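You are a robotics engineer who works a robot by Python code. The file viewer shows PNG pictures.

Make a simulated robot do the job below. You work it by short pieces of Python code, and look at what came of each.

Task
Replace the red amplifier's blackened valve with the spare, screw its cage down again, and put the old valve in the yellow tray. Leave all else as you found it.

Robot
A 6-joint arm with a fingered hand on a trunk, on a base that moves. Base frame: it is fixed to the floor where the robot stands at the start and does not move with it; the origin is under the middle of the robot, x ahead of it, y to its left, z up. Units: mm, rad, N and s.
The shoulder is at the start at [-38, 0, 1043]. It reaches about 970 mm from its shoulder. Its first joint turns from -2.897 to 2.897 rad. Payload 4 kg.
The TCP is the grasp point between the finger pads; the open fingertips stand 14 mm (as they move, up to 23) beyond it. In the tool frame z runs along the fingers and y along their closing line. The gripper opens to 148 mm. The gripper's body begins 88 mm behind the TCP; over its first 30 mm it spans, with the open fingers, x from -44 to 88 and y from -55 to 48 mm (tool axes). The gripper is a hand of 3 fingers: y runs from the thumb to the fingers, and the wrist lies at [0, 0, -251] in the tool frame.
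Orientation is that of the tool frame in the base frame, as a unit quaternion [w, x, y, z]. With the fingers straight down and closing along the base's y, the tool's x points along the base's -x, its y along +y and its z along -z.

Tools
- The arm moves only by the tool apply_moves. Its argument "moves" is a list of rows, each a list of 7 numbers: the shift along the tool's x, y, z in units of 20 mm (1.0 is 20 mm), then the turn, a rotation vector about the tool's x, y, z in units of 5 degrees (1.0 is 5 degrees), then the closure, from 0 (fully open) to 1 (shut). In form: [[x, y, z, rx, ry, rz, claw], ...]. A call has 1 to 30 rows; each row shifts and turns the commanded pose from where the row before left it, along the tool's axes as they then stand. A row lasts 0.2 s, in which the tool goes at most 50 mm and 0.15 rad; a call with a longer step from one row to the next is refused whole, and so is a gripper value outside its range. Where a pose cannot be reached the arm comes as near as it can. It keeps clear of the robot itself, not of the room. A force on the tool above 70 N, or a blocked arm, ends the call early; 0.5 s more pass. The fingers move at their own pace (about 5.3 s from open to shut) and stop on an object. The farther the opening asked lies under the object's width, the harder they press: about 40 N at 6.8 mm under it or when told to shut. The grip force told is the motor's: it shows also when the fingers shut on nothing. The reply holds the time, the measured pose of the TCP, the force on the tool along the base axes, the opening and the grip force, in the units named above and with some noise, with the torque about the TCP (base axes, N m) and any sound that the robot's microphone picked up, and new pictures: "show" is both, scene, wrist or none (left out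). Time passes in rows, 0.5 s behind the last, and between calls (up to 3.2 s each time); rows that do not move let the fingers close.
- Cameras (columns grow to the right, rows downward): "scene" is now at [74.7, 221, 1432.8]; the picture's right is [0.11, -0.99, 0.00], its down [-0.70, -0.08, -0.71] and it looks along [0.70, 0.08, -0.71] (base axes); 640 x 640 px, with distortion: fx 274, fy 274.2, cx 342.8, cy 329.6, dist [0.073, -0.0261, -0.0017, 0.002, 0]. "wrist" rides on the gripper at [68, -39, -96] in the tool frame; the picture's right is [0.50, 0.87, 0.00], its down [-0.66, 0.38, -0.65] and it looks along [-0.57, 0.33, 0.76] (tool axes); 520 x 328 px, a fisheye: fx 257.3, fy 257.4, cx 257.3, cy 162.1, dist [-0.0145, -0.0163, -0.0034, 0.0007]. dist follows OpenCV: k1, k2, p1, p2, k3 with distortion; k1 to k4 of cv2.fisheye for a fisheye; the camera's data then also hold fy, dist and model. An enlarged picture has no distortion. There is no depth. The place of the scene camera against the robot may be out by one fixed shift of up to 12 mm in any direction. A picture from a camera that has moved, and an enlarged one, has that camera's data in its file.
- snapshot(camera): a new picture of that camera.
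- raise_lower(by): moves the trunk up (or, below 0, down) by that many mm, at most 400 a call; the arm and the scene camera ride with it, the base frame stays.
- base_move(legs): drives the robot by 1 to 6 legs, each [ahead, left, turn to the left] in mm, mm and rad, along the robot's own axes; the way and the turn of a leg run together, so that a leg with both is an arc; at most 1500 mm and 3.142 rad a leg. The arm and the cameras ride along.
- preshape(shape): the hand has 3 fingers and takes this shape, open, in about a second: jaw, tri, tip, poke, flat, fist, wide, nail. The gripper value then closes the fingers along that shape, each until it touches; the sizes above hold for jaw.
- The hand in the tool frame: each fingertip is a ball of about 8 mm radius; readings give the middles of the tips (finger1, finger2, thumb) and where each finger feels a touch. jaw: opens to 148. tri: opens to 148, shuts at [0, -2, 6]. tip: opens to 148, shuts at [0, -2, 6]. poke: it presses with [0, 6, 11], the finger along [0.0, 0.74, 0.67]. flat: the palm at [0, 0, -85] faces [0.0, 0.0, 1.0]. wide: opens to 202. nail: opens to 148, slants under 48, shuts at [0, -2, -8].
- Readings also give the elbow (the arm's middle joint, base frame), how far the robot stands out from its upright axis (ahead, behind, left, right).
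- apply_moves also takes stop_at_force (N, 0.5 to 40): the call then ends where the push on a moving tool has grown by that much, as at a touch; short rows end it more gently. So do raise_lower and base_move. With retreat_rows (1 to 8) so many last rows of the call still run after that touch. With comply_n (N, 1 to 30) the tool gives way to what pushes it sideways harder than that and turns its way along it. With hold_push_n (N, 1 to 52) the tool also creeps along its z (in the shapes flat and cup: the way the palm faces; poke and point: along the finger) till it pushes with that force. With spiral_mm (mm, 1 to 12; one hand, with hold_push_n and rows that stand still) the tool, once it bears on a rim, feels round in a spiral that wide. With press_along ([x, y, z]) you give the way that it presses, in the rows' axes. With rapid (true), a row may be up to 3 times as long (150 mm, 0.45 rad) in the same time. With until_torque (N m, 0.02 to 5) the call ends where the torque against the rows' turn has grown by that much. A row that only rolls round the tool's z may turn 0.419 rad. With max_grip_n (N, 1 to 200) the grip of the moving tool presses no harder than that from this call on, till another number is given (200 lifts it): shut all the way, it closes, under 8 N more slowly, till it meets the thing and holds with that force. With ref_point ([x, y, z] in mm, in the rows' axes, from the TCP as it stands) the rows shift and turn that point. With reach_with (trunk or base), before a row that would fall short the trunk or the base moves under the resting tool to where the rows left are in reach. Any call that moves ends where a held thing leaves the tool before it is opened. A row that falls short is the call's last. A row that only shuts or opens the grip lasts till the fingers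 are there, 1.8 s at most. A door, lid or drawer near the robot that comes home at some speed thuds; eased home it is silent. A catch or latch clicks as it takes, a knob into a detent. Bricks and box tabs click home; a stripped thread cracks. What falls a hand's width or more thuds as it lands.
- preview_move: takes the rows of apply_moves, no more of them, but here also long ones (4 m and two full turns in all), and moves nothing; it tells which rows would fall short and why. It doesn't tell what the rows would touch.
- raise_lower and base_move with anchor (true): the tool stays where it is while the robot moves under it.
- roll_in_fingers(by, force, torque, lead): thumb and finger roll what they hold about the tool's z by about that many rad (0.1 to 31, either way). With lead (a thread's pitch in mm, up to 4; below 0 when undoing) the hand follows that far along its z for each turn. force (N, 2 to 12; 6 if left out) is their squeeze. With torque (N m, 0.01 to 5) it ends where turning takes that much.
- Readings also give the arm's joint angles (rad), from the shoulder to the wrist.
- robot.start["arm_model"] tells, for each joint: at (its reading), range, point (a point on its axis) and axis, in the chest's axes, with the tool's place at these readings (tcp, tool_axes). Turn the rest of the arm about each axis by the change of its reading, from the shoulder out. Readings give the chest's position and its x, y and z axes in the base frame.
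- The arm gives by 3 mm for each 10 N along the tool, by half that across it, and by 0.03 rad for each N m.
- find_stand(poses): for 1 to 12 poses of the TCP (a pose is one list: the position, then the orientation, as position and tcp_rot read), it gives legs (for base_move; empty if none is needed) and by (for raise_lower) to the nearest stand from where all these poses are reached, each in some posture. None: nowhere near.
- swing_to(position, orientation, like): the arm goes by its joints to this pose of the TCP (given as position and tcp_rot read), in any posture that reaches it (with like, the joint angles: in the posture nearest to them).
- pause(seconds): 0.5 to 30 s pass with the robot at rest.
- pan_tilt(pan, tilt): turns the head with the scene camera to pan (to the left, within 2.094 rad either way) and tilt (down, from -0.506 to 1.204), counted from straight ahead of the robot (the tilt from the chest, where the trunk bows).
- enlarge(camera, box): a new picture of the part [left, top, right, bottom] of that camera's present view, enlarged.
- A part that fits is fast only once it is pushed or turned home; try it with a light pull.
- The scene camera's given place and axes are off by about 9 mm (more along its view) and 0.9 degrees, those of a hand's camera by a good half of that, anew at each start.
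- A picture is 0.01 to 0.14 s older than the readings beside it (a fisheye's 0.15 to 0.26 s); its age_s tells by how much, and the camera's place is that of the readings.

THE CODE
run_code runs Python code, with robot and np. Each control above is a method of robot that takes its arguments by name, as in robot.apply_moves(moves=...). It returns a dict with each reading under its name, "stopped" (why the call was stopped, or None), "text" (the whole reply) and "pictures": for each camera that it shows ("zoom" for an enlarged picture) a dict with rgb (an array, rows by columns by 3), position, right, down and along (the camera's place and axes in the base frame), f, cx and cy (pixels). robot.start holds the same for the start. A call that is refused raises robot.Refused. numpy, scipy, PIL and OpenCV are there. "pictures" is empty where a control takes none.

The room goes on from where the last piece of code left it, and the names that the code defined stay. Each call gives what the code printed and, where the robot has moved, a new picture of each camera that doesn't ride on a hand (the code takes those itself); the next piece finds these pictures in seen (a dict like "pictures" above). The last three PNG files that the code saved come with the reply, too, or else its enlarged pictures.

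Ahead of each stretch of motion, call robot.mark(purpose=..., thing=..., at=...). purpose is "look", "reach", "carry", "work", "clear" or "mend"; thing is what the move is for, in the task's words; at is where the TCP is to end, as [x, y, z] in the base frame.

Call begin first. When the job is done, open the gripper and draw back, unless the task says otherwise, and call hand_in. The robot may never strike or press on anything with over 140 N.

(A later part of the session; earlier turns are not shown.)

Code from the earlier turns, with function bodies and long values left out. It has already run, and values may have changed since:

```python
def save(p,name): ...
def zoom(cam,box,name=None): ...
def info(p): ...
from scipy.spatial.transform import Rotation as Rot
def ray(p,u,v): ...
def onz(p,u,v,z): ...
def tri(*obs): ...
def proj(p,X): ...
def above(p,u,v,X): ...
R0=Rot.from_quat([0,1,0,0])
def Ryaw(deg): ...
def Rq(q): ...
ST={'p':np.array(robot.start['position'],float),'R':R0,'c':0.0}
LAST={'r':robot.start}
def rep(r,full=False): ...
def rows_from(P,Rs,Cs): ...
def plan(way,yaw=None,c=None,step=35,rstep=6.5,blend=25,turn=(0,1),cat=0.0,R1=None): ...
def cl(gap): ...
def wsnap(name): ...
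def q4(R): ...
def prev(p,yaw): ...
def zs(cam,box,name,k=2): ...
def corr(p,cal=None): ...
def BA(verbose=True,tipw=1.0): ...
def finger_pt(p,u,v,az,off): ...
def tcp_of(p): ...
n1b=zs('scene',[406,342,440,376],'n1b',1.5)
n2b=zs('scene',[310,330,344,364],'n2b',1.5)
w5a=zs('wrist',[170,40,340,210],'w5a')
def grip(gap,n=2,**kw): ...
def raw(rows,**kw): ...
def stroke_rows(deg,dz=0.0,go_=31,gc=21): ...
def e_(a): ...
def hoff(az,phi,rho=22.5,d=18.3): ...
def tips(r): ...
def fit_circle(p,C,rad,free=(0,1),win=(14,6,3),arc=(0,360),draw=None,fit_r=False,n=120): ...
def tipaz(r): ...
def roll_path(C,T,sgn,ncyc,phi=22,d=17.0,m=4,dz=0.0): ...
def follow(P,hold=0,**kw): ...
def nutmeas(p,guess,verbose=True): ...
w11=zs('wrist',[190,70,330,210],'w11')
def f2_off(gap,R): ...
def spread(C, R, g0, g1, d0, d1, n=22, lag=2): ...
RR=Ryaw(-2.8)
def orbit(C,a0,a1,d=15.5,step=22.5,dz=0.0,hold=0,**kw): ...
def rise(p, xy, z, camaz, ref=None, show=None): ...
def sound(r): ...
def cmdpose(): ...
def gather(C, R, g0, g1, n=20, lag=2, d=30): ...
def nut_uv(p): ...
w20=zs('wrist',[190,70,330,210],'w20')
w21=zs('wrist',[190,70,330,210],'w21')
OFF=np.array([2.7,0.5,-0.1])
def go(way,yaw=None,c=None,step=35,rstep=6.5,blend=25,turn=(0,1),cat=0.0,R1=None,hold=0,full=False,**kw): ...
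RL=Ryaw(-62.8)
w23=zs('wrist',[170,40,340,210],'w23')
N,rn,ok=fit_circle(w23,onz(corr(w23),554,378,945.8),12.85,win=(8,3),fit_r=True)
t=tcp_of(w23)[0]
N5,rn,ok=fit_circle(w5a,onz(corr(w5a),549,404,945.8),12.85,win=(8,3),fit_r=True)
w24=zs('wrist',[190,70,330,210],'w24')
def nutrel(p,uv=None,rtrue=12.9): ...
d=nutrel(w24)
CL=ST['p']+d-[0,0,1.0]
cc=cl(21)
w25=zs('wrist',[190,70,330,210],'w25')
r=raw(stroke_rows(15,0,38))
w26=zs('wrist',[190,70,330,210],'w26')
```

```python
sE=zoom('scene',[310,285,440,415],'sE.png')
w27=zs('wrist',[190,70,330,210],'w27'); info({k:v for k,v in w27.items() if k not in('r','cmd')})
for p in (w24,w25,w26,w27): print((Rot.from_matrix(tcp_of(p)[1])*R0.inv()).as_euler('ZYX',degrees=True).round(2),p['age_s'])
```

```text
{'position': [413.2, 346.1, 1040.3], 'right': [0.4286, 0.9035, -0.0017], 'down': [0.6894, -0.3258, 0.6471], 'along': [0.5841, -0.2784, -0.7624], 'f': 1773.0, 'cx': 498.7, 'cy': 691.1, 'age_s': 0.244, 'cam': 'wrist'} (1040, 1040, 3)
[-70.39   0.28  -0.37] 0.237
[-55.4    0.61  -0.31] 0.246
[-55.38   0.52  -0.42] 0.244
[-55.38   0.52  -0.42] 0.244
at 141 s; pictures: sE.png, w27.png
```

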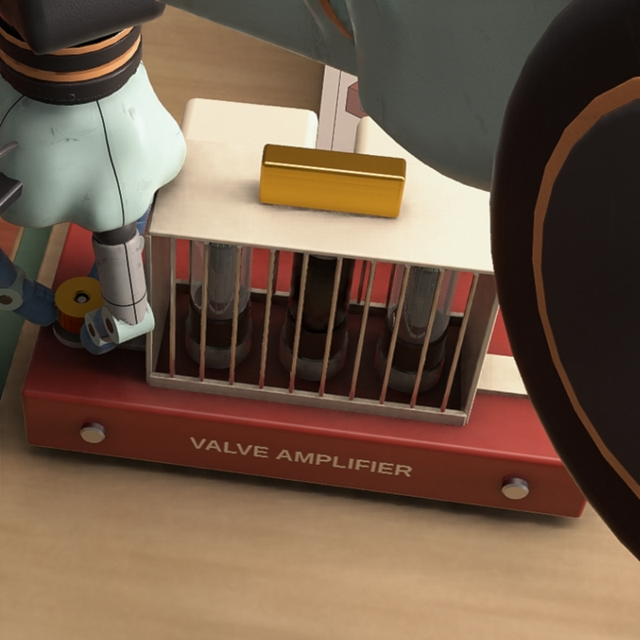

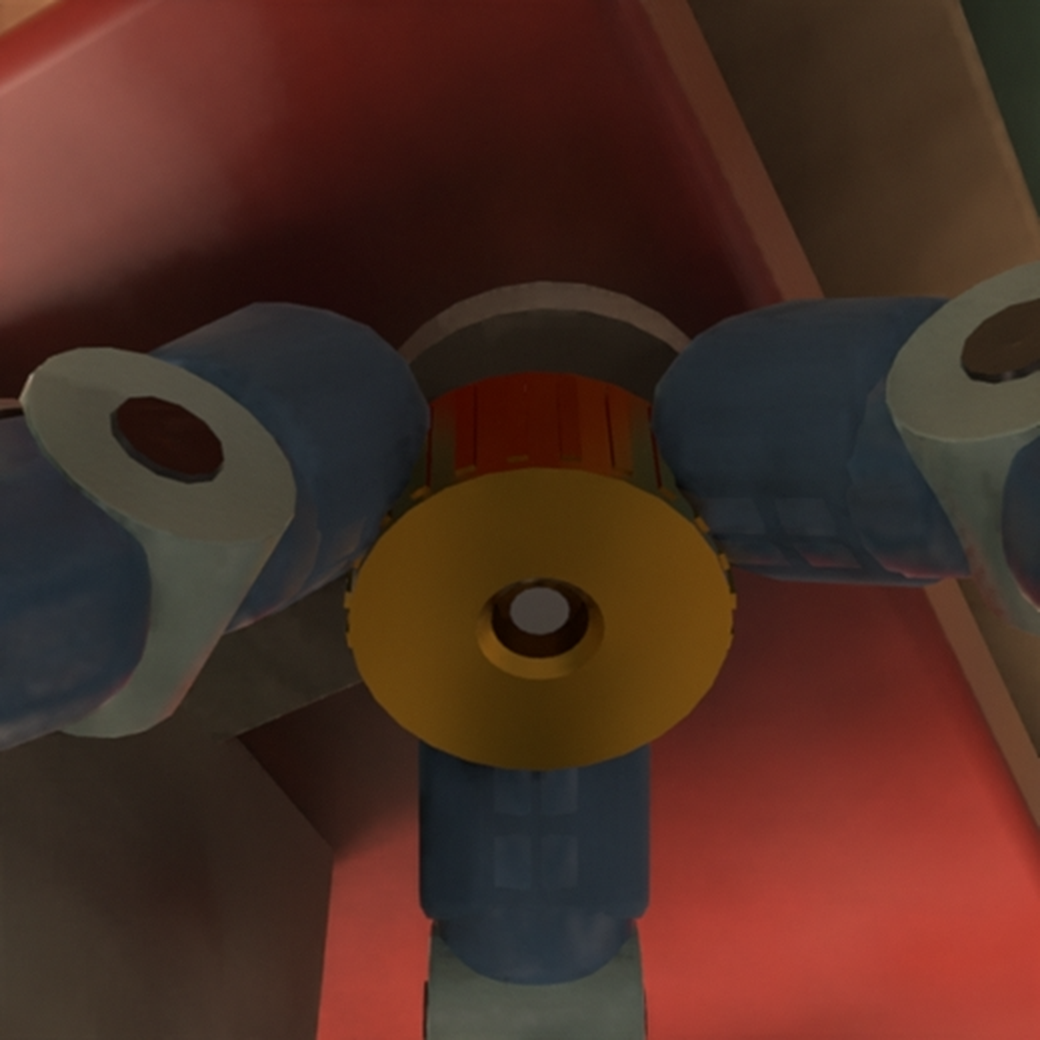

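```python
def still(s=0.5):
    r=robot.pause(seconds=s); LAST['r']=r; return r
r=grip(40,1)
CL[2]=946.5
r=spread(CL,RL,38,148,27.4,27,n=20); rep(r); tips(r)
r=orbit(CL,-33,-33+720,d=13,step=24); rep(r); tips(r); sound(r)
still(); w28=zs('wrist',[220,175,305,260],'w28')
refL=np.array([0,-1.0,0]); h,_=rise(w28,[483,314],947,147,refL,'w28.png')
```

```text
t 147.8 pos [437.8, 344.6, 947.7] ypr [-62.68   0.39  -0.24] F [0.5, -0.9, -0.1] T [-0.01, 0.0, 0.01] gap 147.9 grip 0.0 stopped: None
[[70.8, 40.0, 6.1], [-70.9, 40.9, 6.1], [-0.1, -81.7, 5.4]] None None [81.3 81.9 81.7]
t 154.2 pos [426.8, 347.5, 947.3] ypr [-63.19   0.29  -0.18] F [1.5, -4.5, 1.7] T [-0.08, -0.14, -0.22] gap 147.9 grip 0.1 stopped: None
[[70.8, 40.0, 6.1], [-75.8, 41.1, 3.8], [-0.1, -81.7, 5.4]] [None, [-70.5, 38.9, 0.2], None] None [81.3 86.2 81.7]
lug [484.01 315.55 924.  ] 0.9 nut [484.32 314.2  947.  ] 0.66 top 947.31 side 0.13
at 155 s; pictures: scene, w28.png
```

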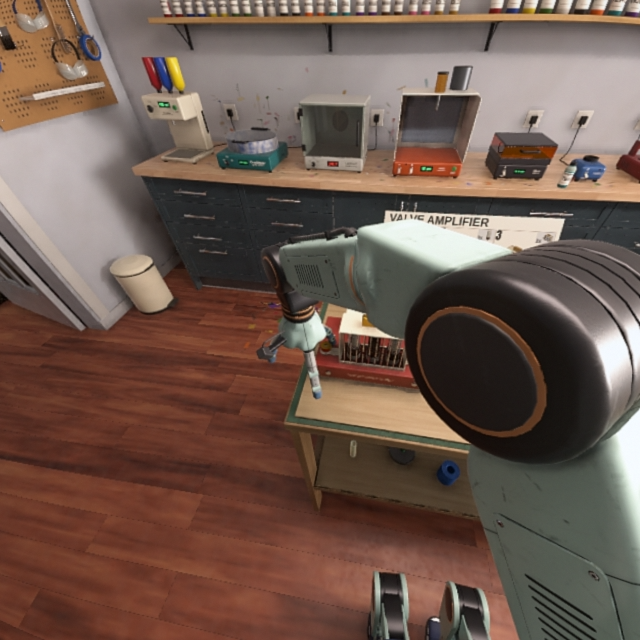

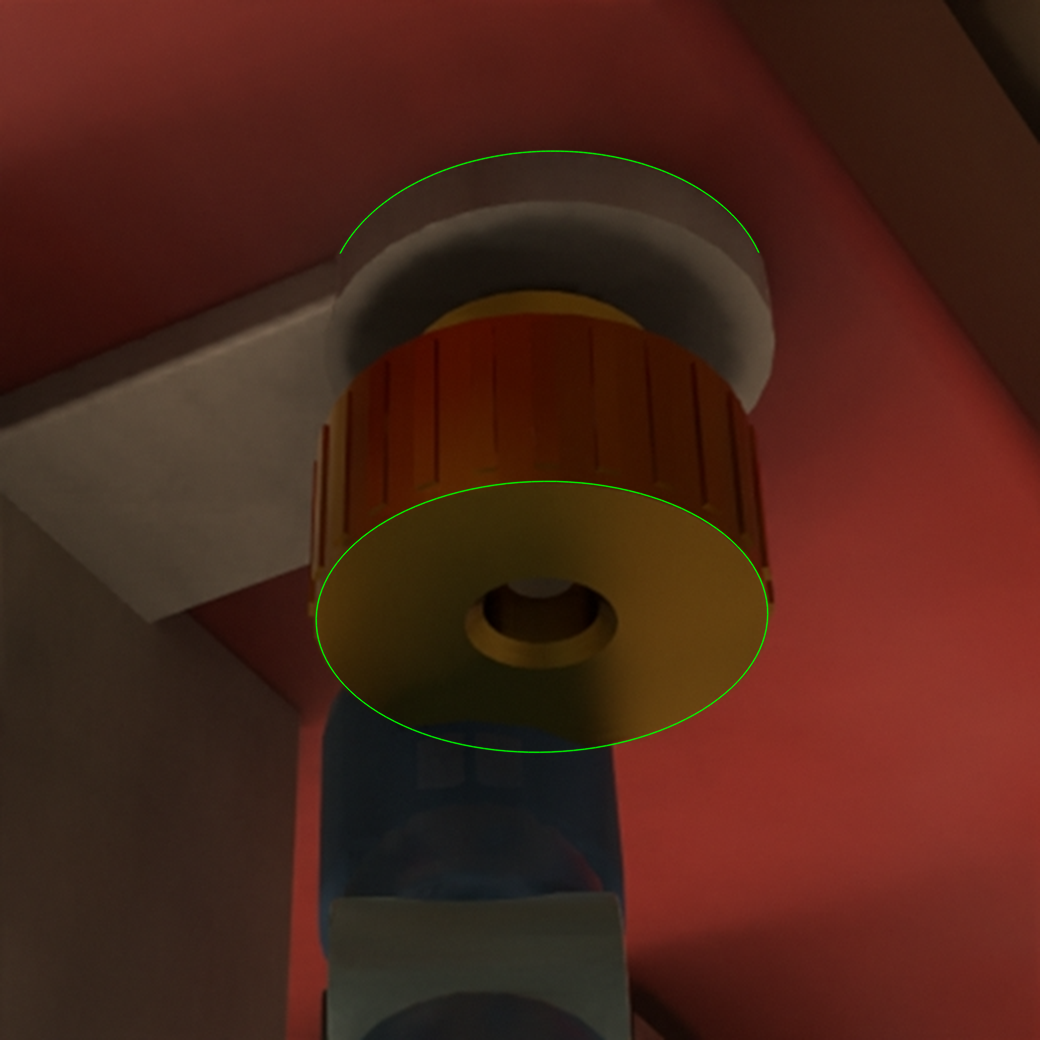

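```python
r=orbit(CL,-33,-33+720,d=13,step=24); rep(r); sound(r)
for k in range(3):
    r=orbit(CL,-33,-33+360,d=13.5,step=24); r=still(); rep(r); sound(r)
    F=np.array(r['mean force'] if 'mean force' in r else r['contact_force']); print('tang',F@e_(57))
    w29=zs('wrist',[220,175,305,260],'w29'); h,_=rise(w29,[484,315.5],948.5,147,refL)
    if r['ft_torque'][2]>-0.1: break
```

```text
t 161.6 pos [425.7, 348.4, 948.4] ypr [-63.34   0.23  -0.28] F [2.3, -6.4, 0.9] T [-0.05, -0.03, -0.29] gap 147.8 grip 0.2 stopped: None
t 165.7 pos [428.8, 347.5, 948.9] ypr [-63.25   0.2   -0.12] F [3.9, -4.1, 0.9] T [-0.1, -0.08, -0.17] gap 147.8 grip 0.1 stopped: None
tang -2.8138778535650704
lug [484.33 315.39 924.  ] 0.83 nut [483.01 314.94 950.5 ] 0.59 top 949.51 side 0.22
t 169.9 pos [428.6, 347.0, 947.5] ypr [-63.34   0.2   -0.12] F [4.2, -5.9, 2.4] T [-0.02, -0.08, -0.25] gap 147.6 grip 0.1 stopped: None
tang -3.280456916466445
lug [484.03 315.49 924.  ] 0.77 nut [483.25 314.7  950.5 ] 0.61 top 949.97 side 0.23
t 174.1 pos [428.0, 347.4, 948.8] ypr [-63.09   0.23  -0.28] F [4.3, -5.1, 1.2] T [-0.04, -0.13, -0.14] gap 147.9 grip 0.0 stopped: None
tang -1.9163642060447086
lug [484.21 315.19 924.  ] 0.9 nut [483.35 315.03 948.5 ] 0.44 top 947.67 side -0.26
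at 174 s; pictures: scene, w29.png
```

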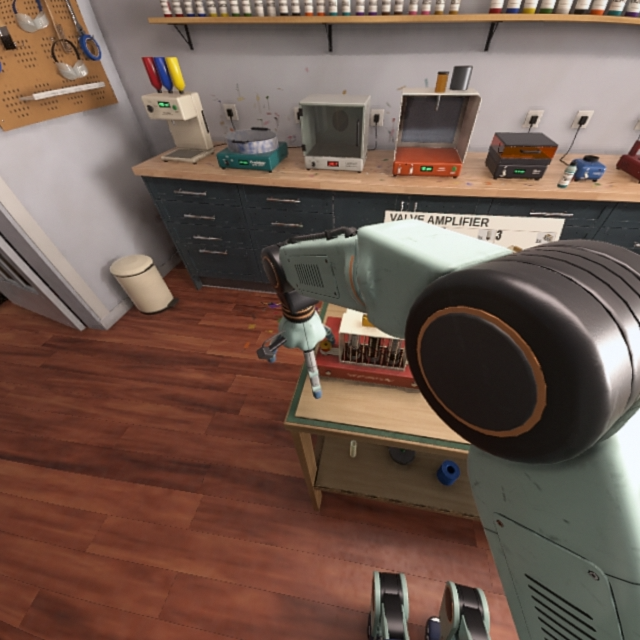

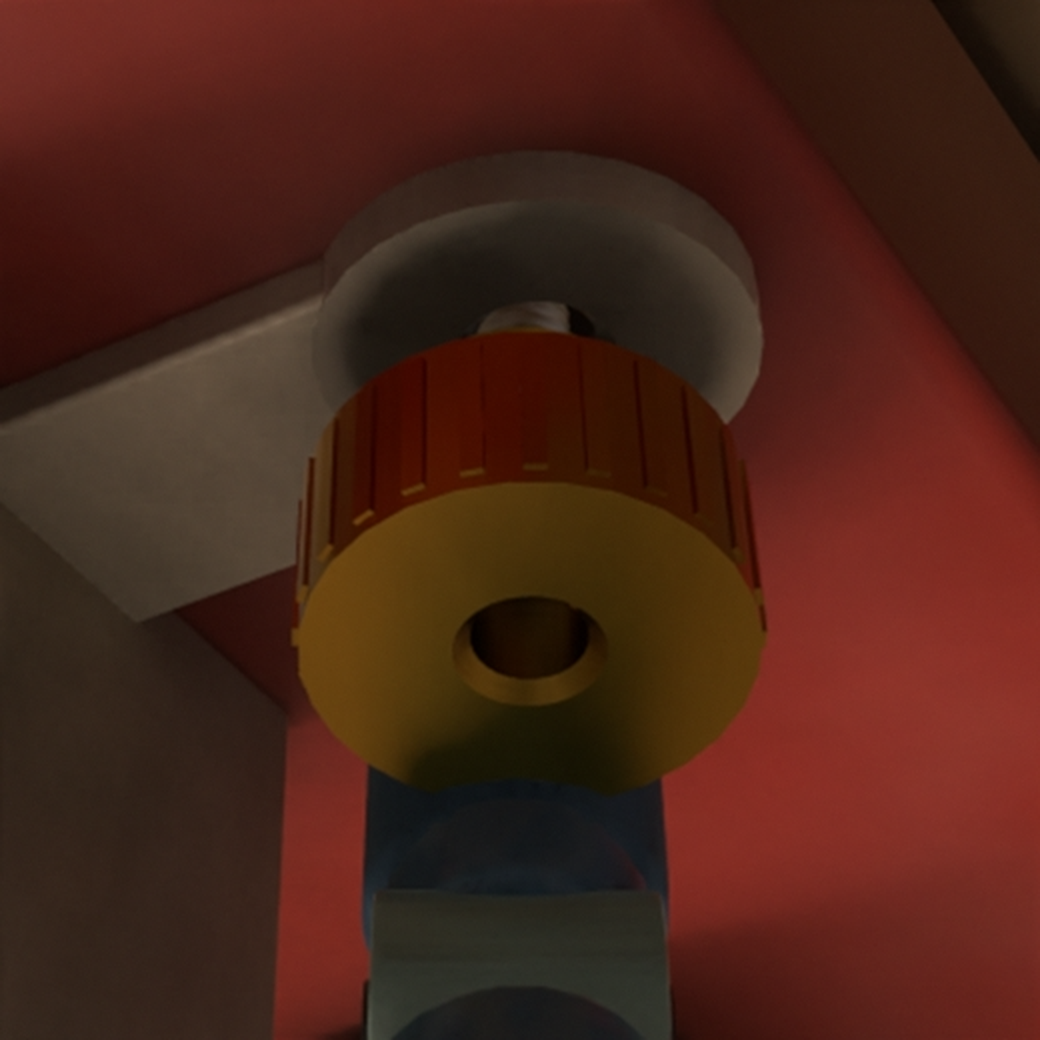

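```python
robot.mark(purpose='reach',thing="cage's loosened left thumb nut",at=[483,314,949])
r=gather(np.r_[CL[:2],948.3],RL,148,42); r=still(); rep(r); tips(r); print(cmdpose()-ST['p'],ST['p'])
w30=zs('wrist',[190,70,330,210],'w30'); print(tcp_of(w30)[0]); d=nutrel(w30)
```

```text
t 180.0 pos [482.8, 312.3, 948.6] ypr [-62.77   0.39  -0.24] F [1.0, 0.2, 0.7] T [-0.05, 0.0, 0.03] gap 42.0 grip 0.0 stopped: None
[[25.2, 14.2, 5.5], [-24.9, 14.2, 6.2], [0.3, -29.4, 7.0]] None [-0.03, -0.03, -0.24] [28.9 28.7 29.4]
[ 2.60828315 -0.35788053  1.26666667] [481.44627523 312.66569657 948.3       ]
[481.19576185 314.05822658 950.27598294]
nut top - tcp [1.15 0.69 1.1 ] fit 0.89
at 180 s; pictures: scene, w30.png
```

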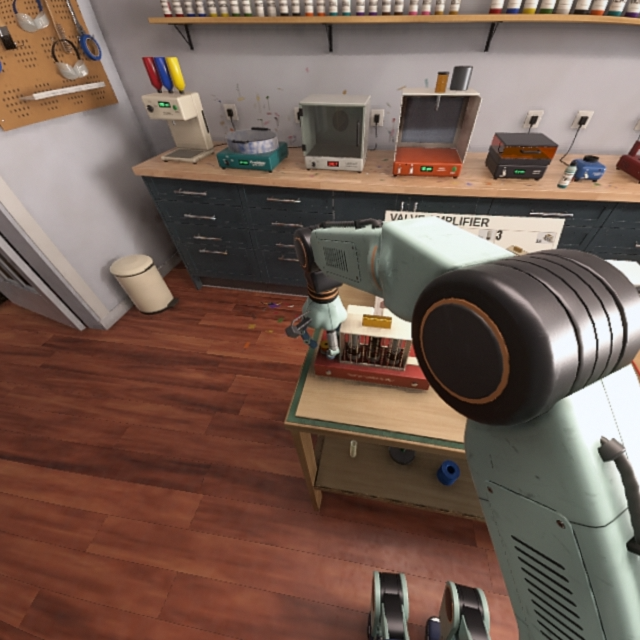

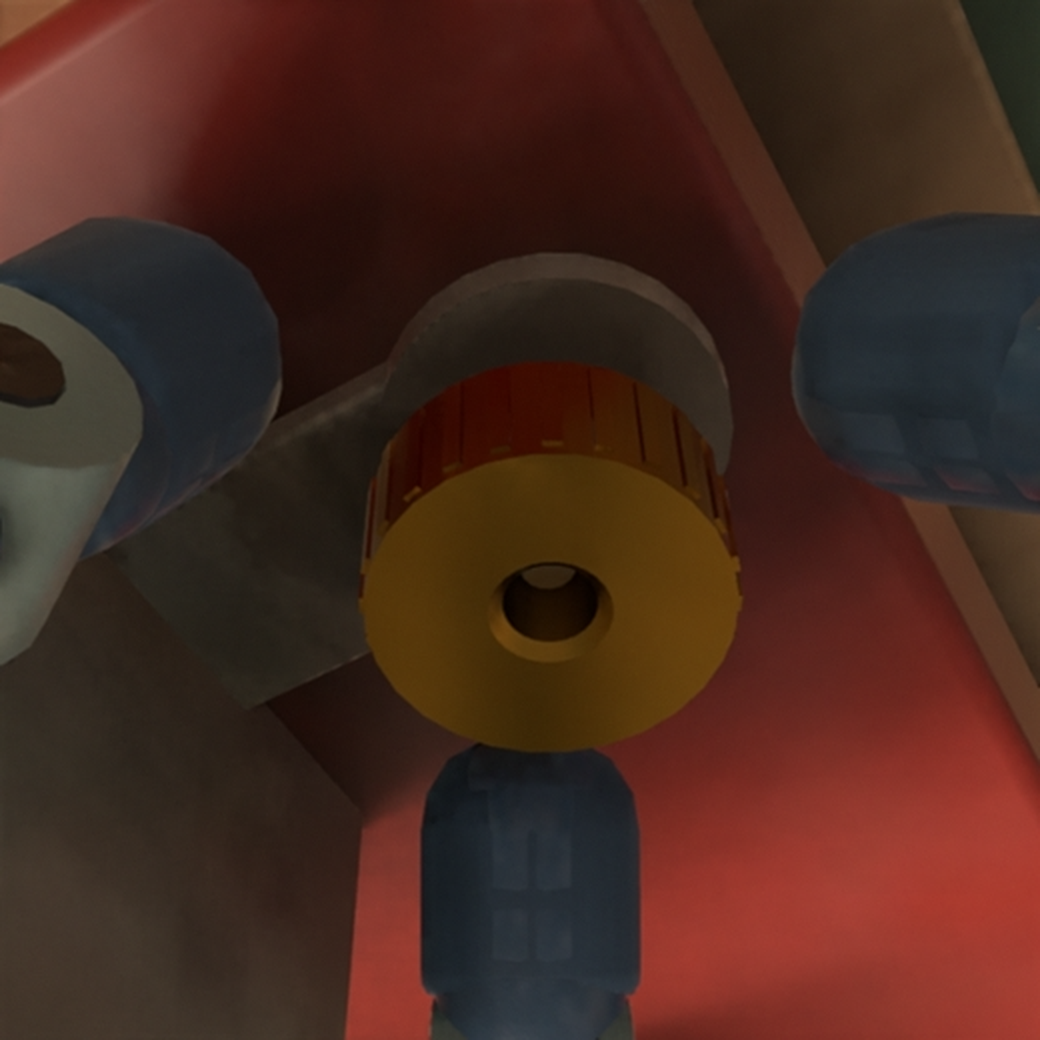

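```python
r=go([ST['p']+np.r_[d[:2],-0.5]],None,cl(21),hold=4,max_grip_n=12); tips(r); GL=ST['p'].copy(); print(GL)
robot.mark(purpose='carry',thing="cage's left thumb nut, to the board",at=[372,305,887])
r=go([ST['p']+[0,0,22]],step=6,stop_at_force=6); tips(r)
w31=zs('wrist',[190,70,330,210],'w31'); d=nutrel(w31)
if not r['stopped'] and r['finger_gap']>22 and abs(d[2])<4:
    r=go([[468,332,973],[400,328,968],[372,305,935],[372,305,892]],step=35,blend=30)
    r=go([[372,305,882]],step=1.2,stop_at_force=2.5)
    w32=zs('wrist',[190,70,330,210],'w32')
```

```text
t 181.4 pos [485.0, 313.6, 948.7] ypr [-62.77   0.39  -0.24] F [0.5, 0.5, 0.4] T [-0.02, 0.02, 0.0] gap 24.1 grip 11.8 stopped: None
[[16.3, 8.8, 4.7], [-15.1, 9.0, 5.2], [0.0, -18.4, 5.7]] [[11.2, 5.4, 4.0], [-10.1, 6.2, 5.7], [-0.1, -12.5, 4.5]] [-0.08, -0.02, 0.5] [18.5 17.6 18.4]
[482.59636329 313.35595303 947.8       ]
t 183.1 pos [485.2, 312.5, 971.3] ypr [-62.77   0.39  -0.24] F [-0.6, -0.8, -0.7] T [0.04, 0.02, 0.01] gap 24.1 grip 12.0 stopped: None
[[15.4, 9.7, 5.1], [-15.1, 9.0, 5.2], [0.0, -18.4, 5.7]] [[10.4, 6.4, 5.0], [-9.9, 6.0, 4.6], [-0.1, -12.7, 5.7]] None [18.2 17.6 18.4]
nut top - tcp [-0.96  0.31  1.98] fit 0.75
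t 184.8 pos [374.0, 304.2, 893.0] ypr [-62.83   0.39  -0.24] F [-0.6, 0.3, -1.3] T [-0.01, 0.01, 0.05] gap 24.1 grip 11.8 stopped: None
t 186.9 pos [373.5, 305.6, 888.0] ypr [-62.77   0.39  -0.24] F [-0.2, -0.2, 0.0] T [0.02, -0.02, 0.02] gap 24.0 grip 12.0 stopped: stopped in row 8: the force on the tool changed by as much as was asked; the commanded pose now lies on the row's line, as far along as the tool got
now at [372.  305.  888.4] read [371.3 304.7 888.4]
at 187 s; pictures: scene, w31.png, w32.png
```

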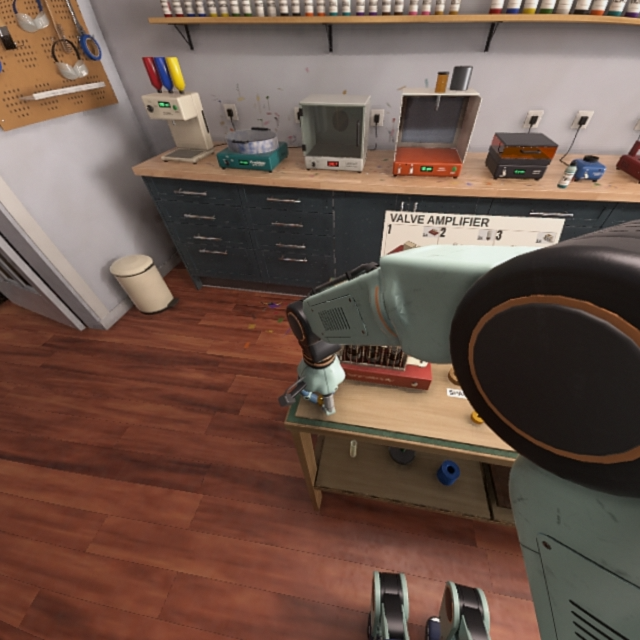

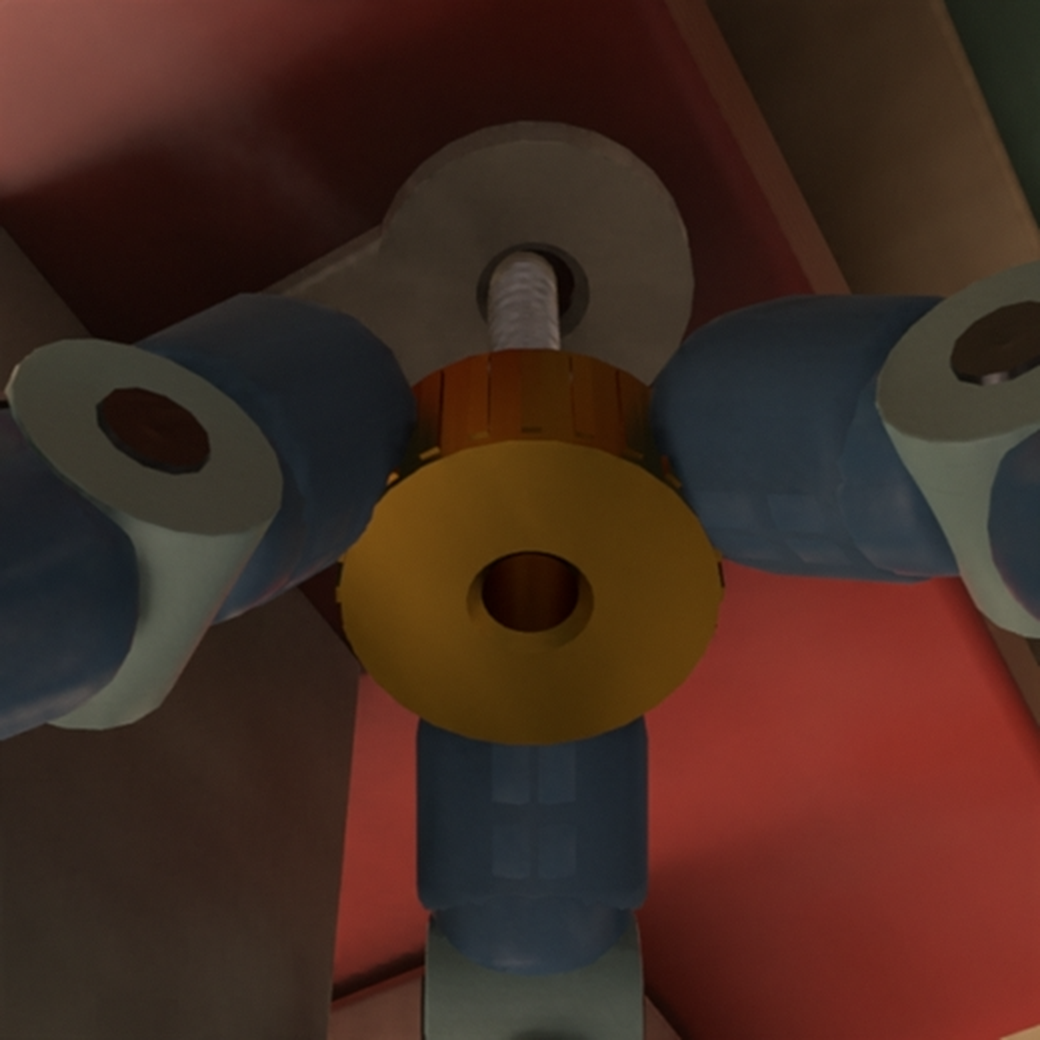

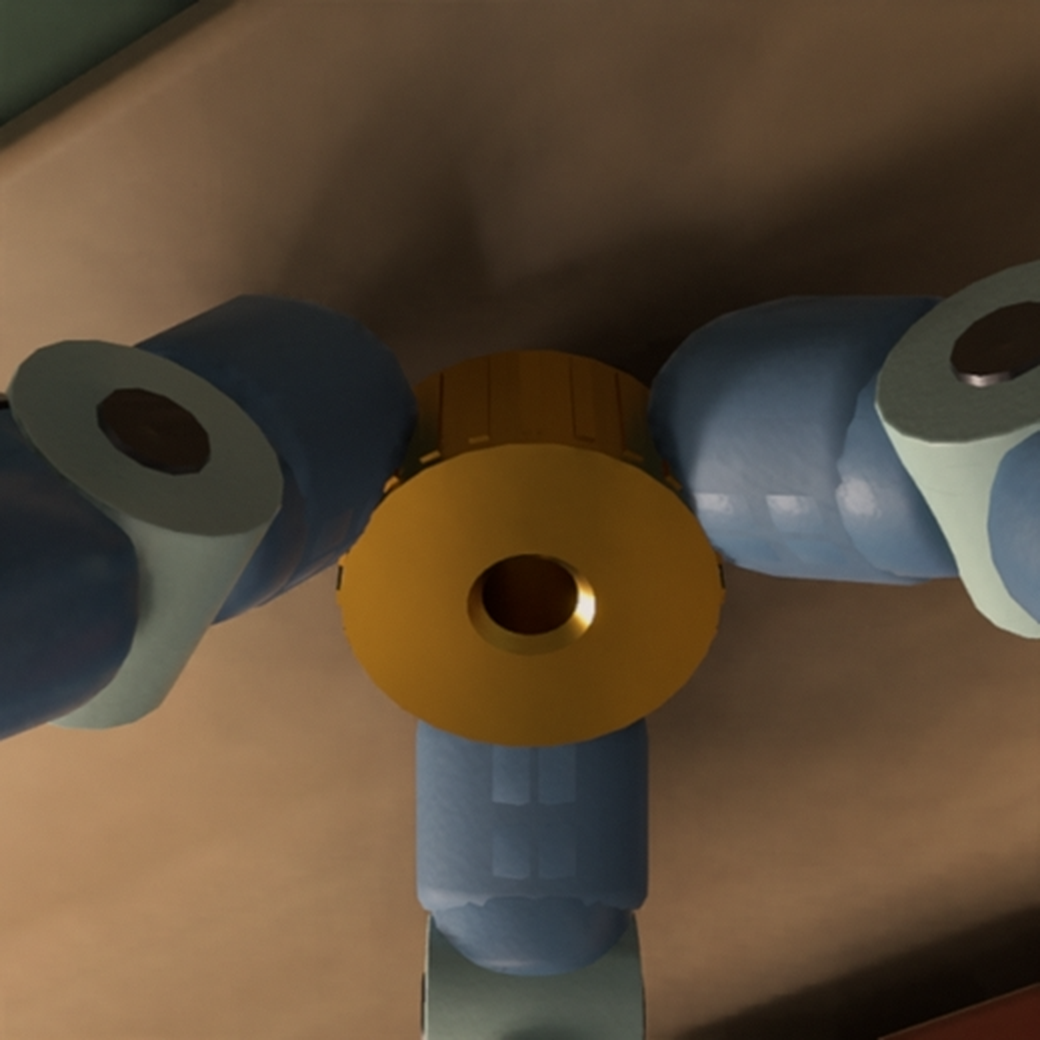

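```python
PARK_L=ST['p'].copy()
robot.mark(purpose='clear',thing="cage's left thumb nut",at=[385,280,1075])
r=grip(44,2); rep(r); sound(r)
r=go([[372,305,960],[385,280,1080]],-75,step=42,turn=(0.3,1))
robot.mark(purpose='reach',thing="cage's handle",at=[477,201,1046])
r=robot.preshape(shape='jaw'); ST['c']=0.0; rep(r)
r=go([[477.3,201,1085]],-92.7,cl(45),step=20); r=still(1.5); rep(r); tips(r)
p=wsnap('v33'); w33=zs('wrist',[160,30,360,230],'w33'); print(tcp_of(w33)[0],cmdpose()-ST['p'])
```

```text
t 188.2 pos [373.5, 305.6, 887.9] ypr [-62.77   0.39  -0.24] F [-0.3, -0.3, -0.3] T [-0.02, 0.02, 0.01] gap 44.5 grip 0.0 stopped: None
t 190.1 pos [387.8, 278.7, 1078.3] ypr [-75.21   0.08  -0.64] F [-0.5, 1.2, -0.5] T [0.01, 0.0, 0.04] gap 44.1 grip 0.1 stopped: None
t 191.0 pos [387.1, 279.9, 1079.6] ypr [-75.05   0.2   -0.3 ] F [0.0, -0.5, -0.1] T [0.01, 0.04, -0.01] gap 137.7 grip 0.0 stopped: None
t 193.1 pos [479.9, 200.1, 1083.8] ypr [-9.292e+01 -1.000e-02 -4.900e-01] F [-0.3, 0.7, -0.5] T [0.02, 0.0, 0.01] gap 47.1 grip 0.1 stopped: None
t 194.6 pos [479.7, 200.3, 1083.9] ypr [-9.292e+01 -1.000e-02 -4.900e-01] F [0.1, -0.1, -0.5] T [0.0, 0.03, 0.01] gap 45.6 grip 0.1 stopped: None
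[[25.8, 14.7, 5.7], [-25.7, 15.0, 6.3], [0.2, -31.3, 6.7]] None [0.22, -0.21, -0.02] [29.7 29.8 31.3]
[ 478.85876049  199.9392495  1083.91292181] [ 2.89469729 -0.79167909 -1.76666667]
at 195 s; pictures: scene, v33.png, w33.png
```

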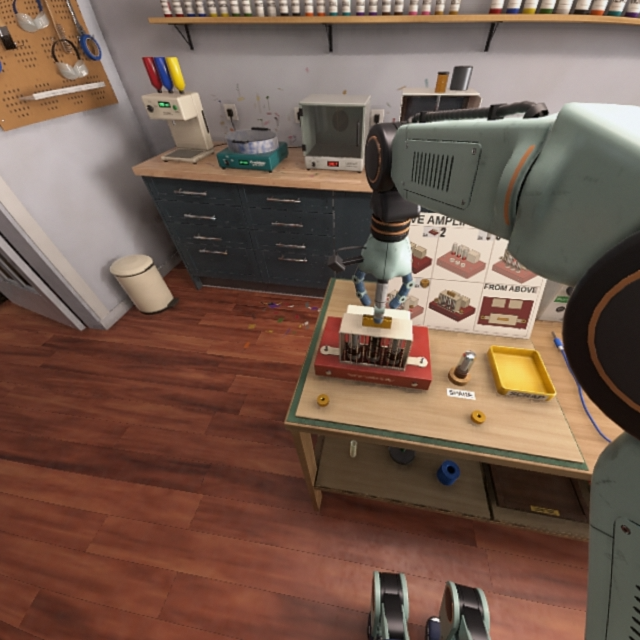

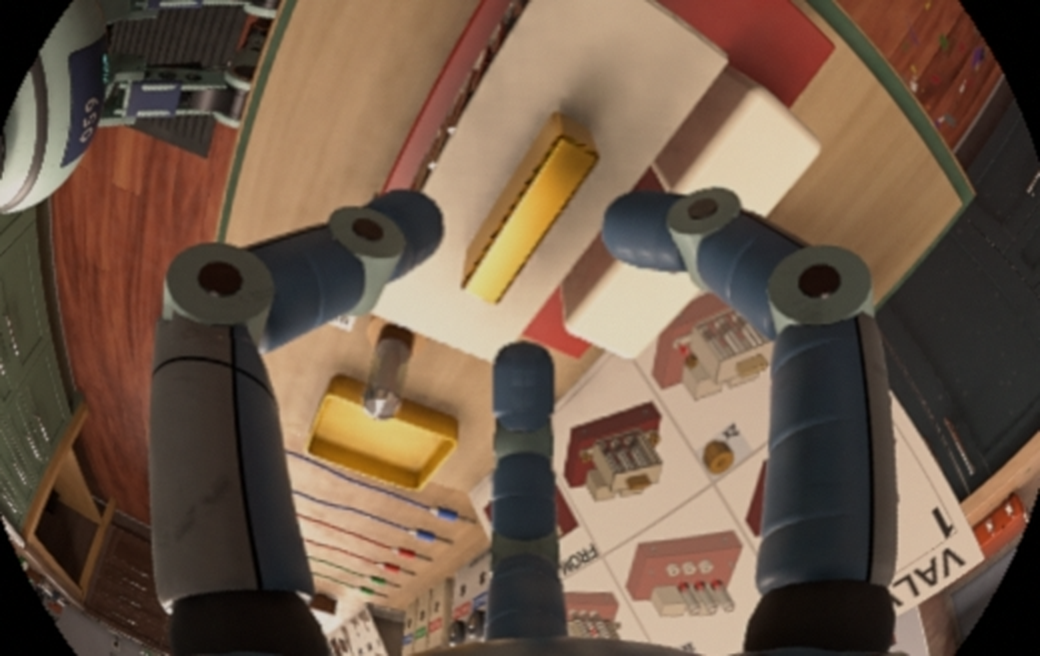

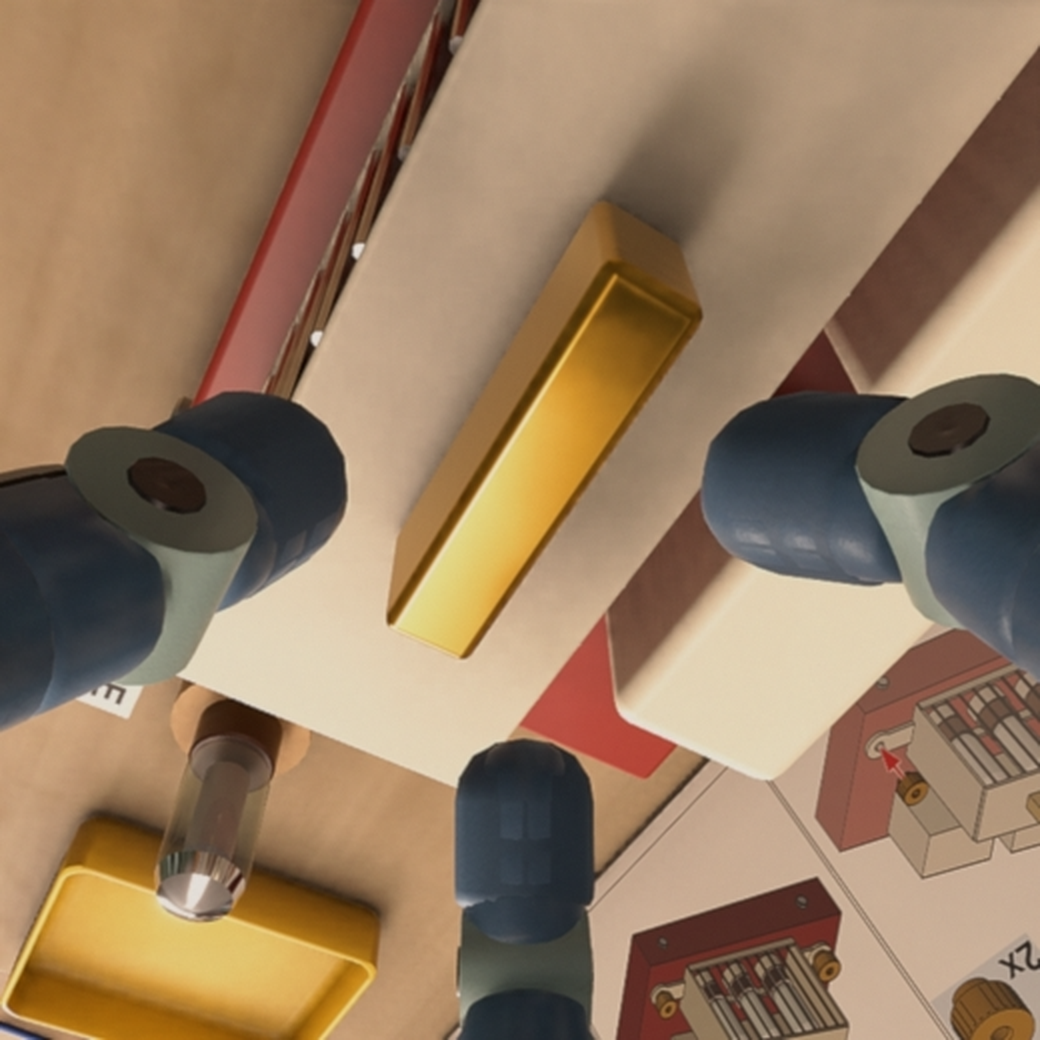

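```python
t,R=tcp_of(w33); q=corr(w33)
for z in (1049,1051,1053):
    A=np.array([onz(q,u,v,z) for u,v in [(612,260),(705,314),(464,661),(386,623)]])
    ax=(A[0]+A[1]-A[2]-A[3])/2
    print(z,(A.mean(0)-t).round(1),'len',np.linalg.norm(ax).round(1),'w',np.linalg.norm(A[0]-A[1]).round(1),np.linalg.norm(A[2]-A[3]).round(1),'az',np.degrees(np.arctan2(ax[1],ax[0])).round(2),'base',above(q,602,200,A[0])[2].round(1))
for z in (1027,):
    print([(onz(q,u,v,z)-t).round(1) for u,v in [(480,0),(295,395),(1040,45),(540,700),(180,678),(455,785)]])
print(onz(corr(n1b),489,451,943.9),onz(corr(n2b),470,454,943.9))
```

```text
1049 [  0.9   0.2 -34.9] len 60.0 w 13.1 13.1 az 87.0 base 1026.1
1051 [  0.4   1.1 -32.9] len 59.1 w 12.9 12.9 az 87.0 base 1028.5
1053 [ -0.2   2.1 -30.9] len 58.2 w 12.7 12.7 az 87.0 base 1030.8
[array([-28. ,  43.7, -56.9]), array([-30.5, -12.9, -56.9]), array([ 34.1,  69.9, -56.9]), array([ 28.5, -47.8, -56.9]), array([-30.3, -72. , -56.9]), array([ 23.9, -73.7, -56.9])]
[473.09463873  87.77695465 943.9       ] [482.1964967  313.15288744 943.9       ]
at 195 s; pictures: none, as the robot has not moved
```

```python
H=ST['p']+[3.3,0.2,-39]
r=go([H],-93.0,None,step=15,stop_at_force=8)
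r=grip(0,4,max_grip_n=25); r=still(); rep(r); tips(r); print(ST['p'],cmdpose()-ST['p'])
w34=zs('wrist',[160,30,360,230],'w34'); s34=zs('scene',[310,275,440,405],'s34',1.5)
```

```text
t 196.7 pos [484.3, 200.4, 1043.8] ypr [-9.292e+01 -1.000e-02 -3.200e-01] F [-0.3, 0.2, 1.7] T [0.04, -0.05, 0.0] gap 45.5 grip 0.0 stopped: None
t 200.3 pos [484.1, 200.4, 1043.7] ypr [-9.292e+01 -1.000e-02 -4.900e-01] F [0.7, -2.1, 1.1] T [0.0, 0.02, 0.01] gap 14.7 grip 25.5 stopped: None
[[7.0, 7.1, 2.1], [-2.7, 7.3, 5.3], [0.5, -17.0, 4.7]] [None, [-1.0, 4.1, 4.9], [-1.1, -11.2, 4.9]] [0.31, -2.36, 0.91] [10.   7.8 17. ]
[ 480.6  201.2 1046. ] [ 2.51507473 -1.17649842 -1.96666667]
at 200 s; pictures: scene, w34.png, s34.png
```

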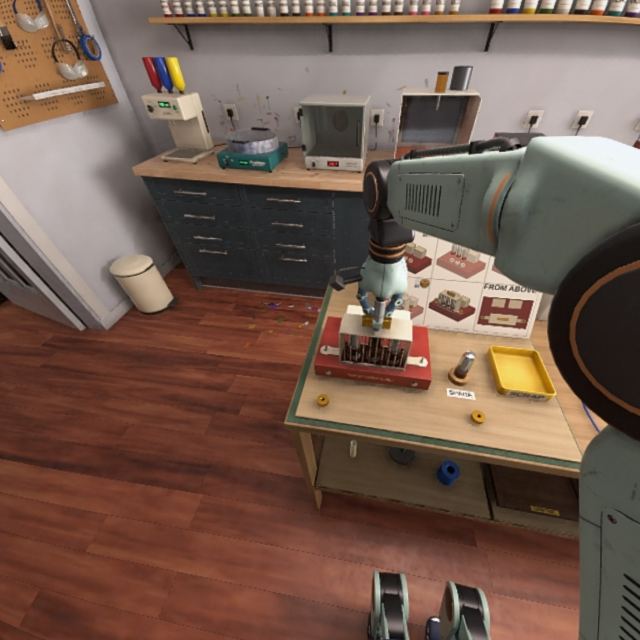

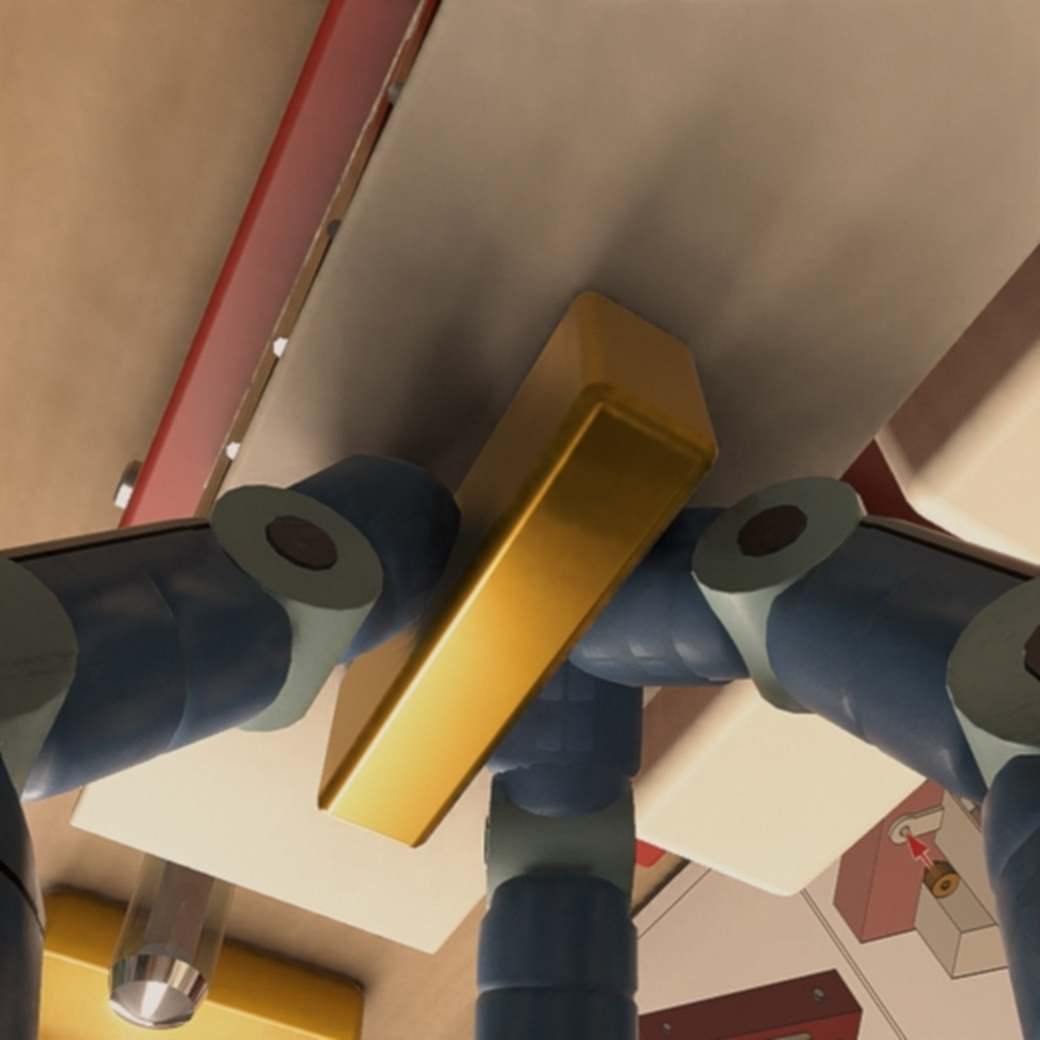

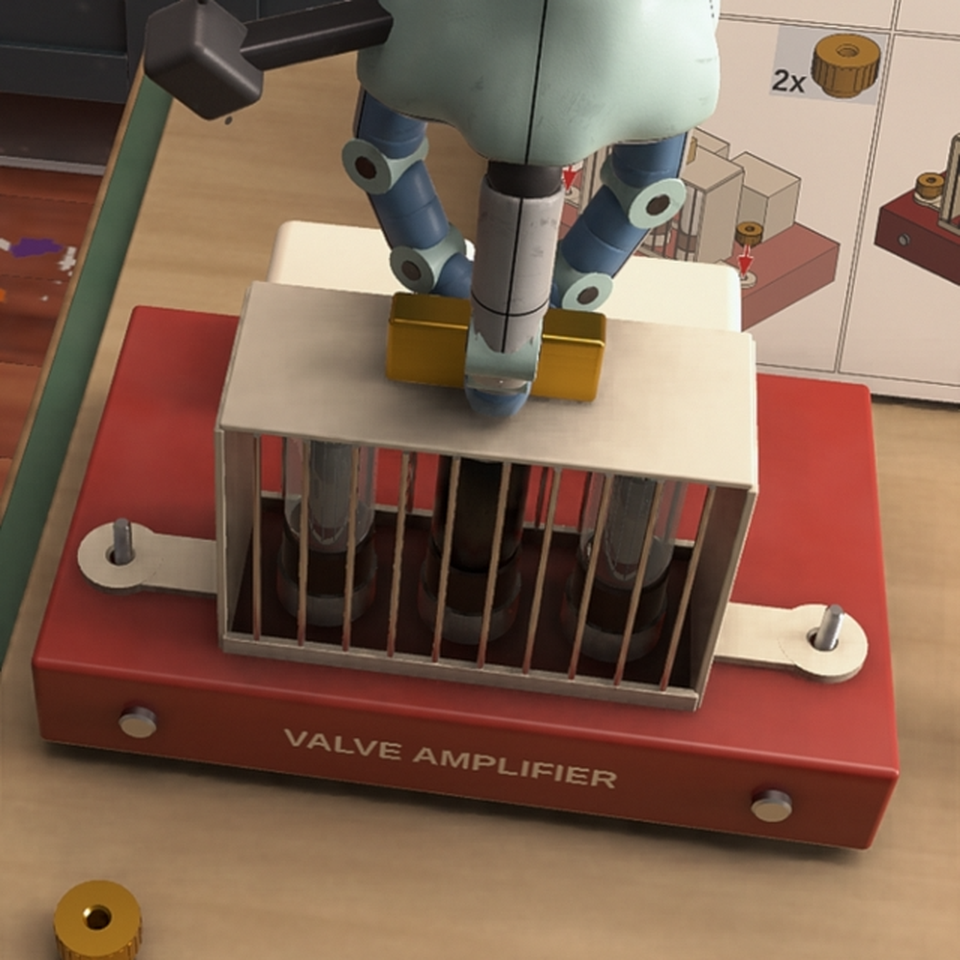

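```python
HC=ST['p'].copy()
robot.mark(purpose='carry',thing="cage, off the valves to the board",at=[376,135,993])
r=go([HC+[-0.3,-1.0,12]],step=3,stop_at_force=10); r=still(1.0); rep(r); tips(r)
w35=zs('wrist',[160,30,360,230],'w35'); s35=zs('scene',[310,275,440,405],'s35',1.5)
```

```text
t 201.9 pos [484.4, 199.7, 1057.6] ypr [-9.292e+01 -1.000e-02 -3.200e-01] F [-0.3, 0.8, -2.2] T [-0.01, 0.05, -0.03] gap 14.5 grip 25.1 stopped: None
t 202.9 pos [484.3, 199.7, 1057.4] ypr [-9.292e+01 -1.000e-02 -4.900e-01] F [0.2, 0.0, -2.3] T [-0.01, 0.06, -0.02] gap 14.5 grip 24.6 stopped: None
[[7.0, 7.1, 2.1], [-2.7, 7.3, 5.3], [0.5, -17.0, 4.7]] [None, [1.1, 3.8, 4.2], [-0.9, -11.6, 4.8]] [-0.12, -0.34, -2.09] [10.   7.8 17. ]
at 203 s; pictures: scene, w35.png, s35.png
```

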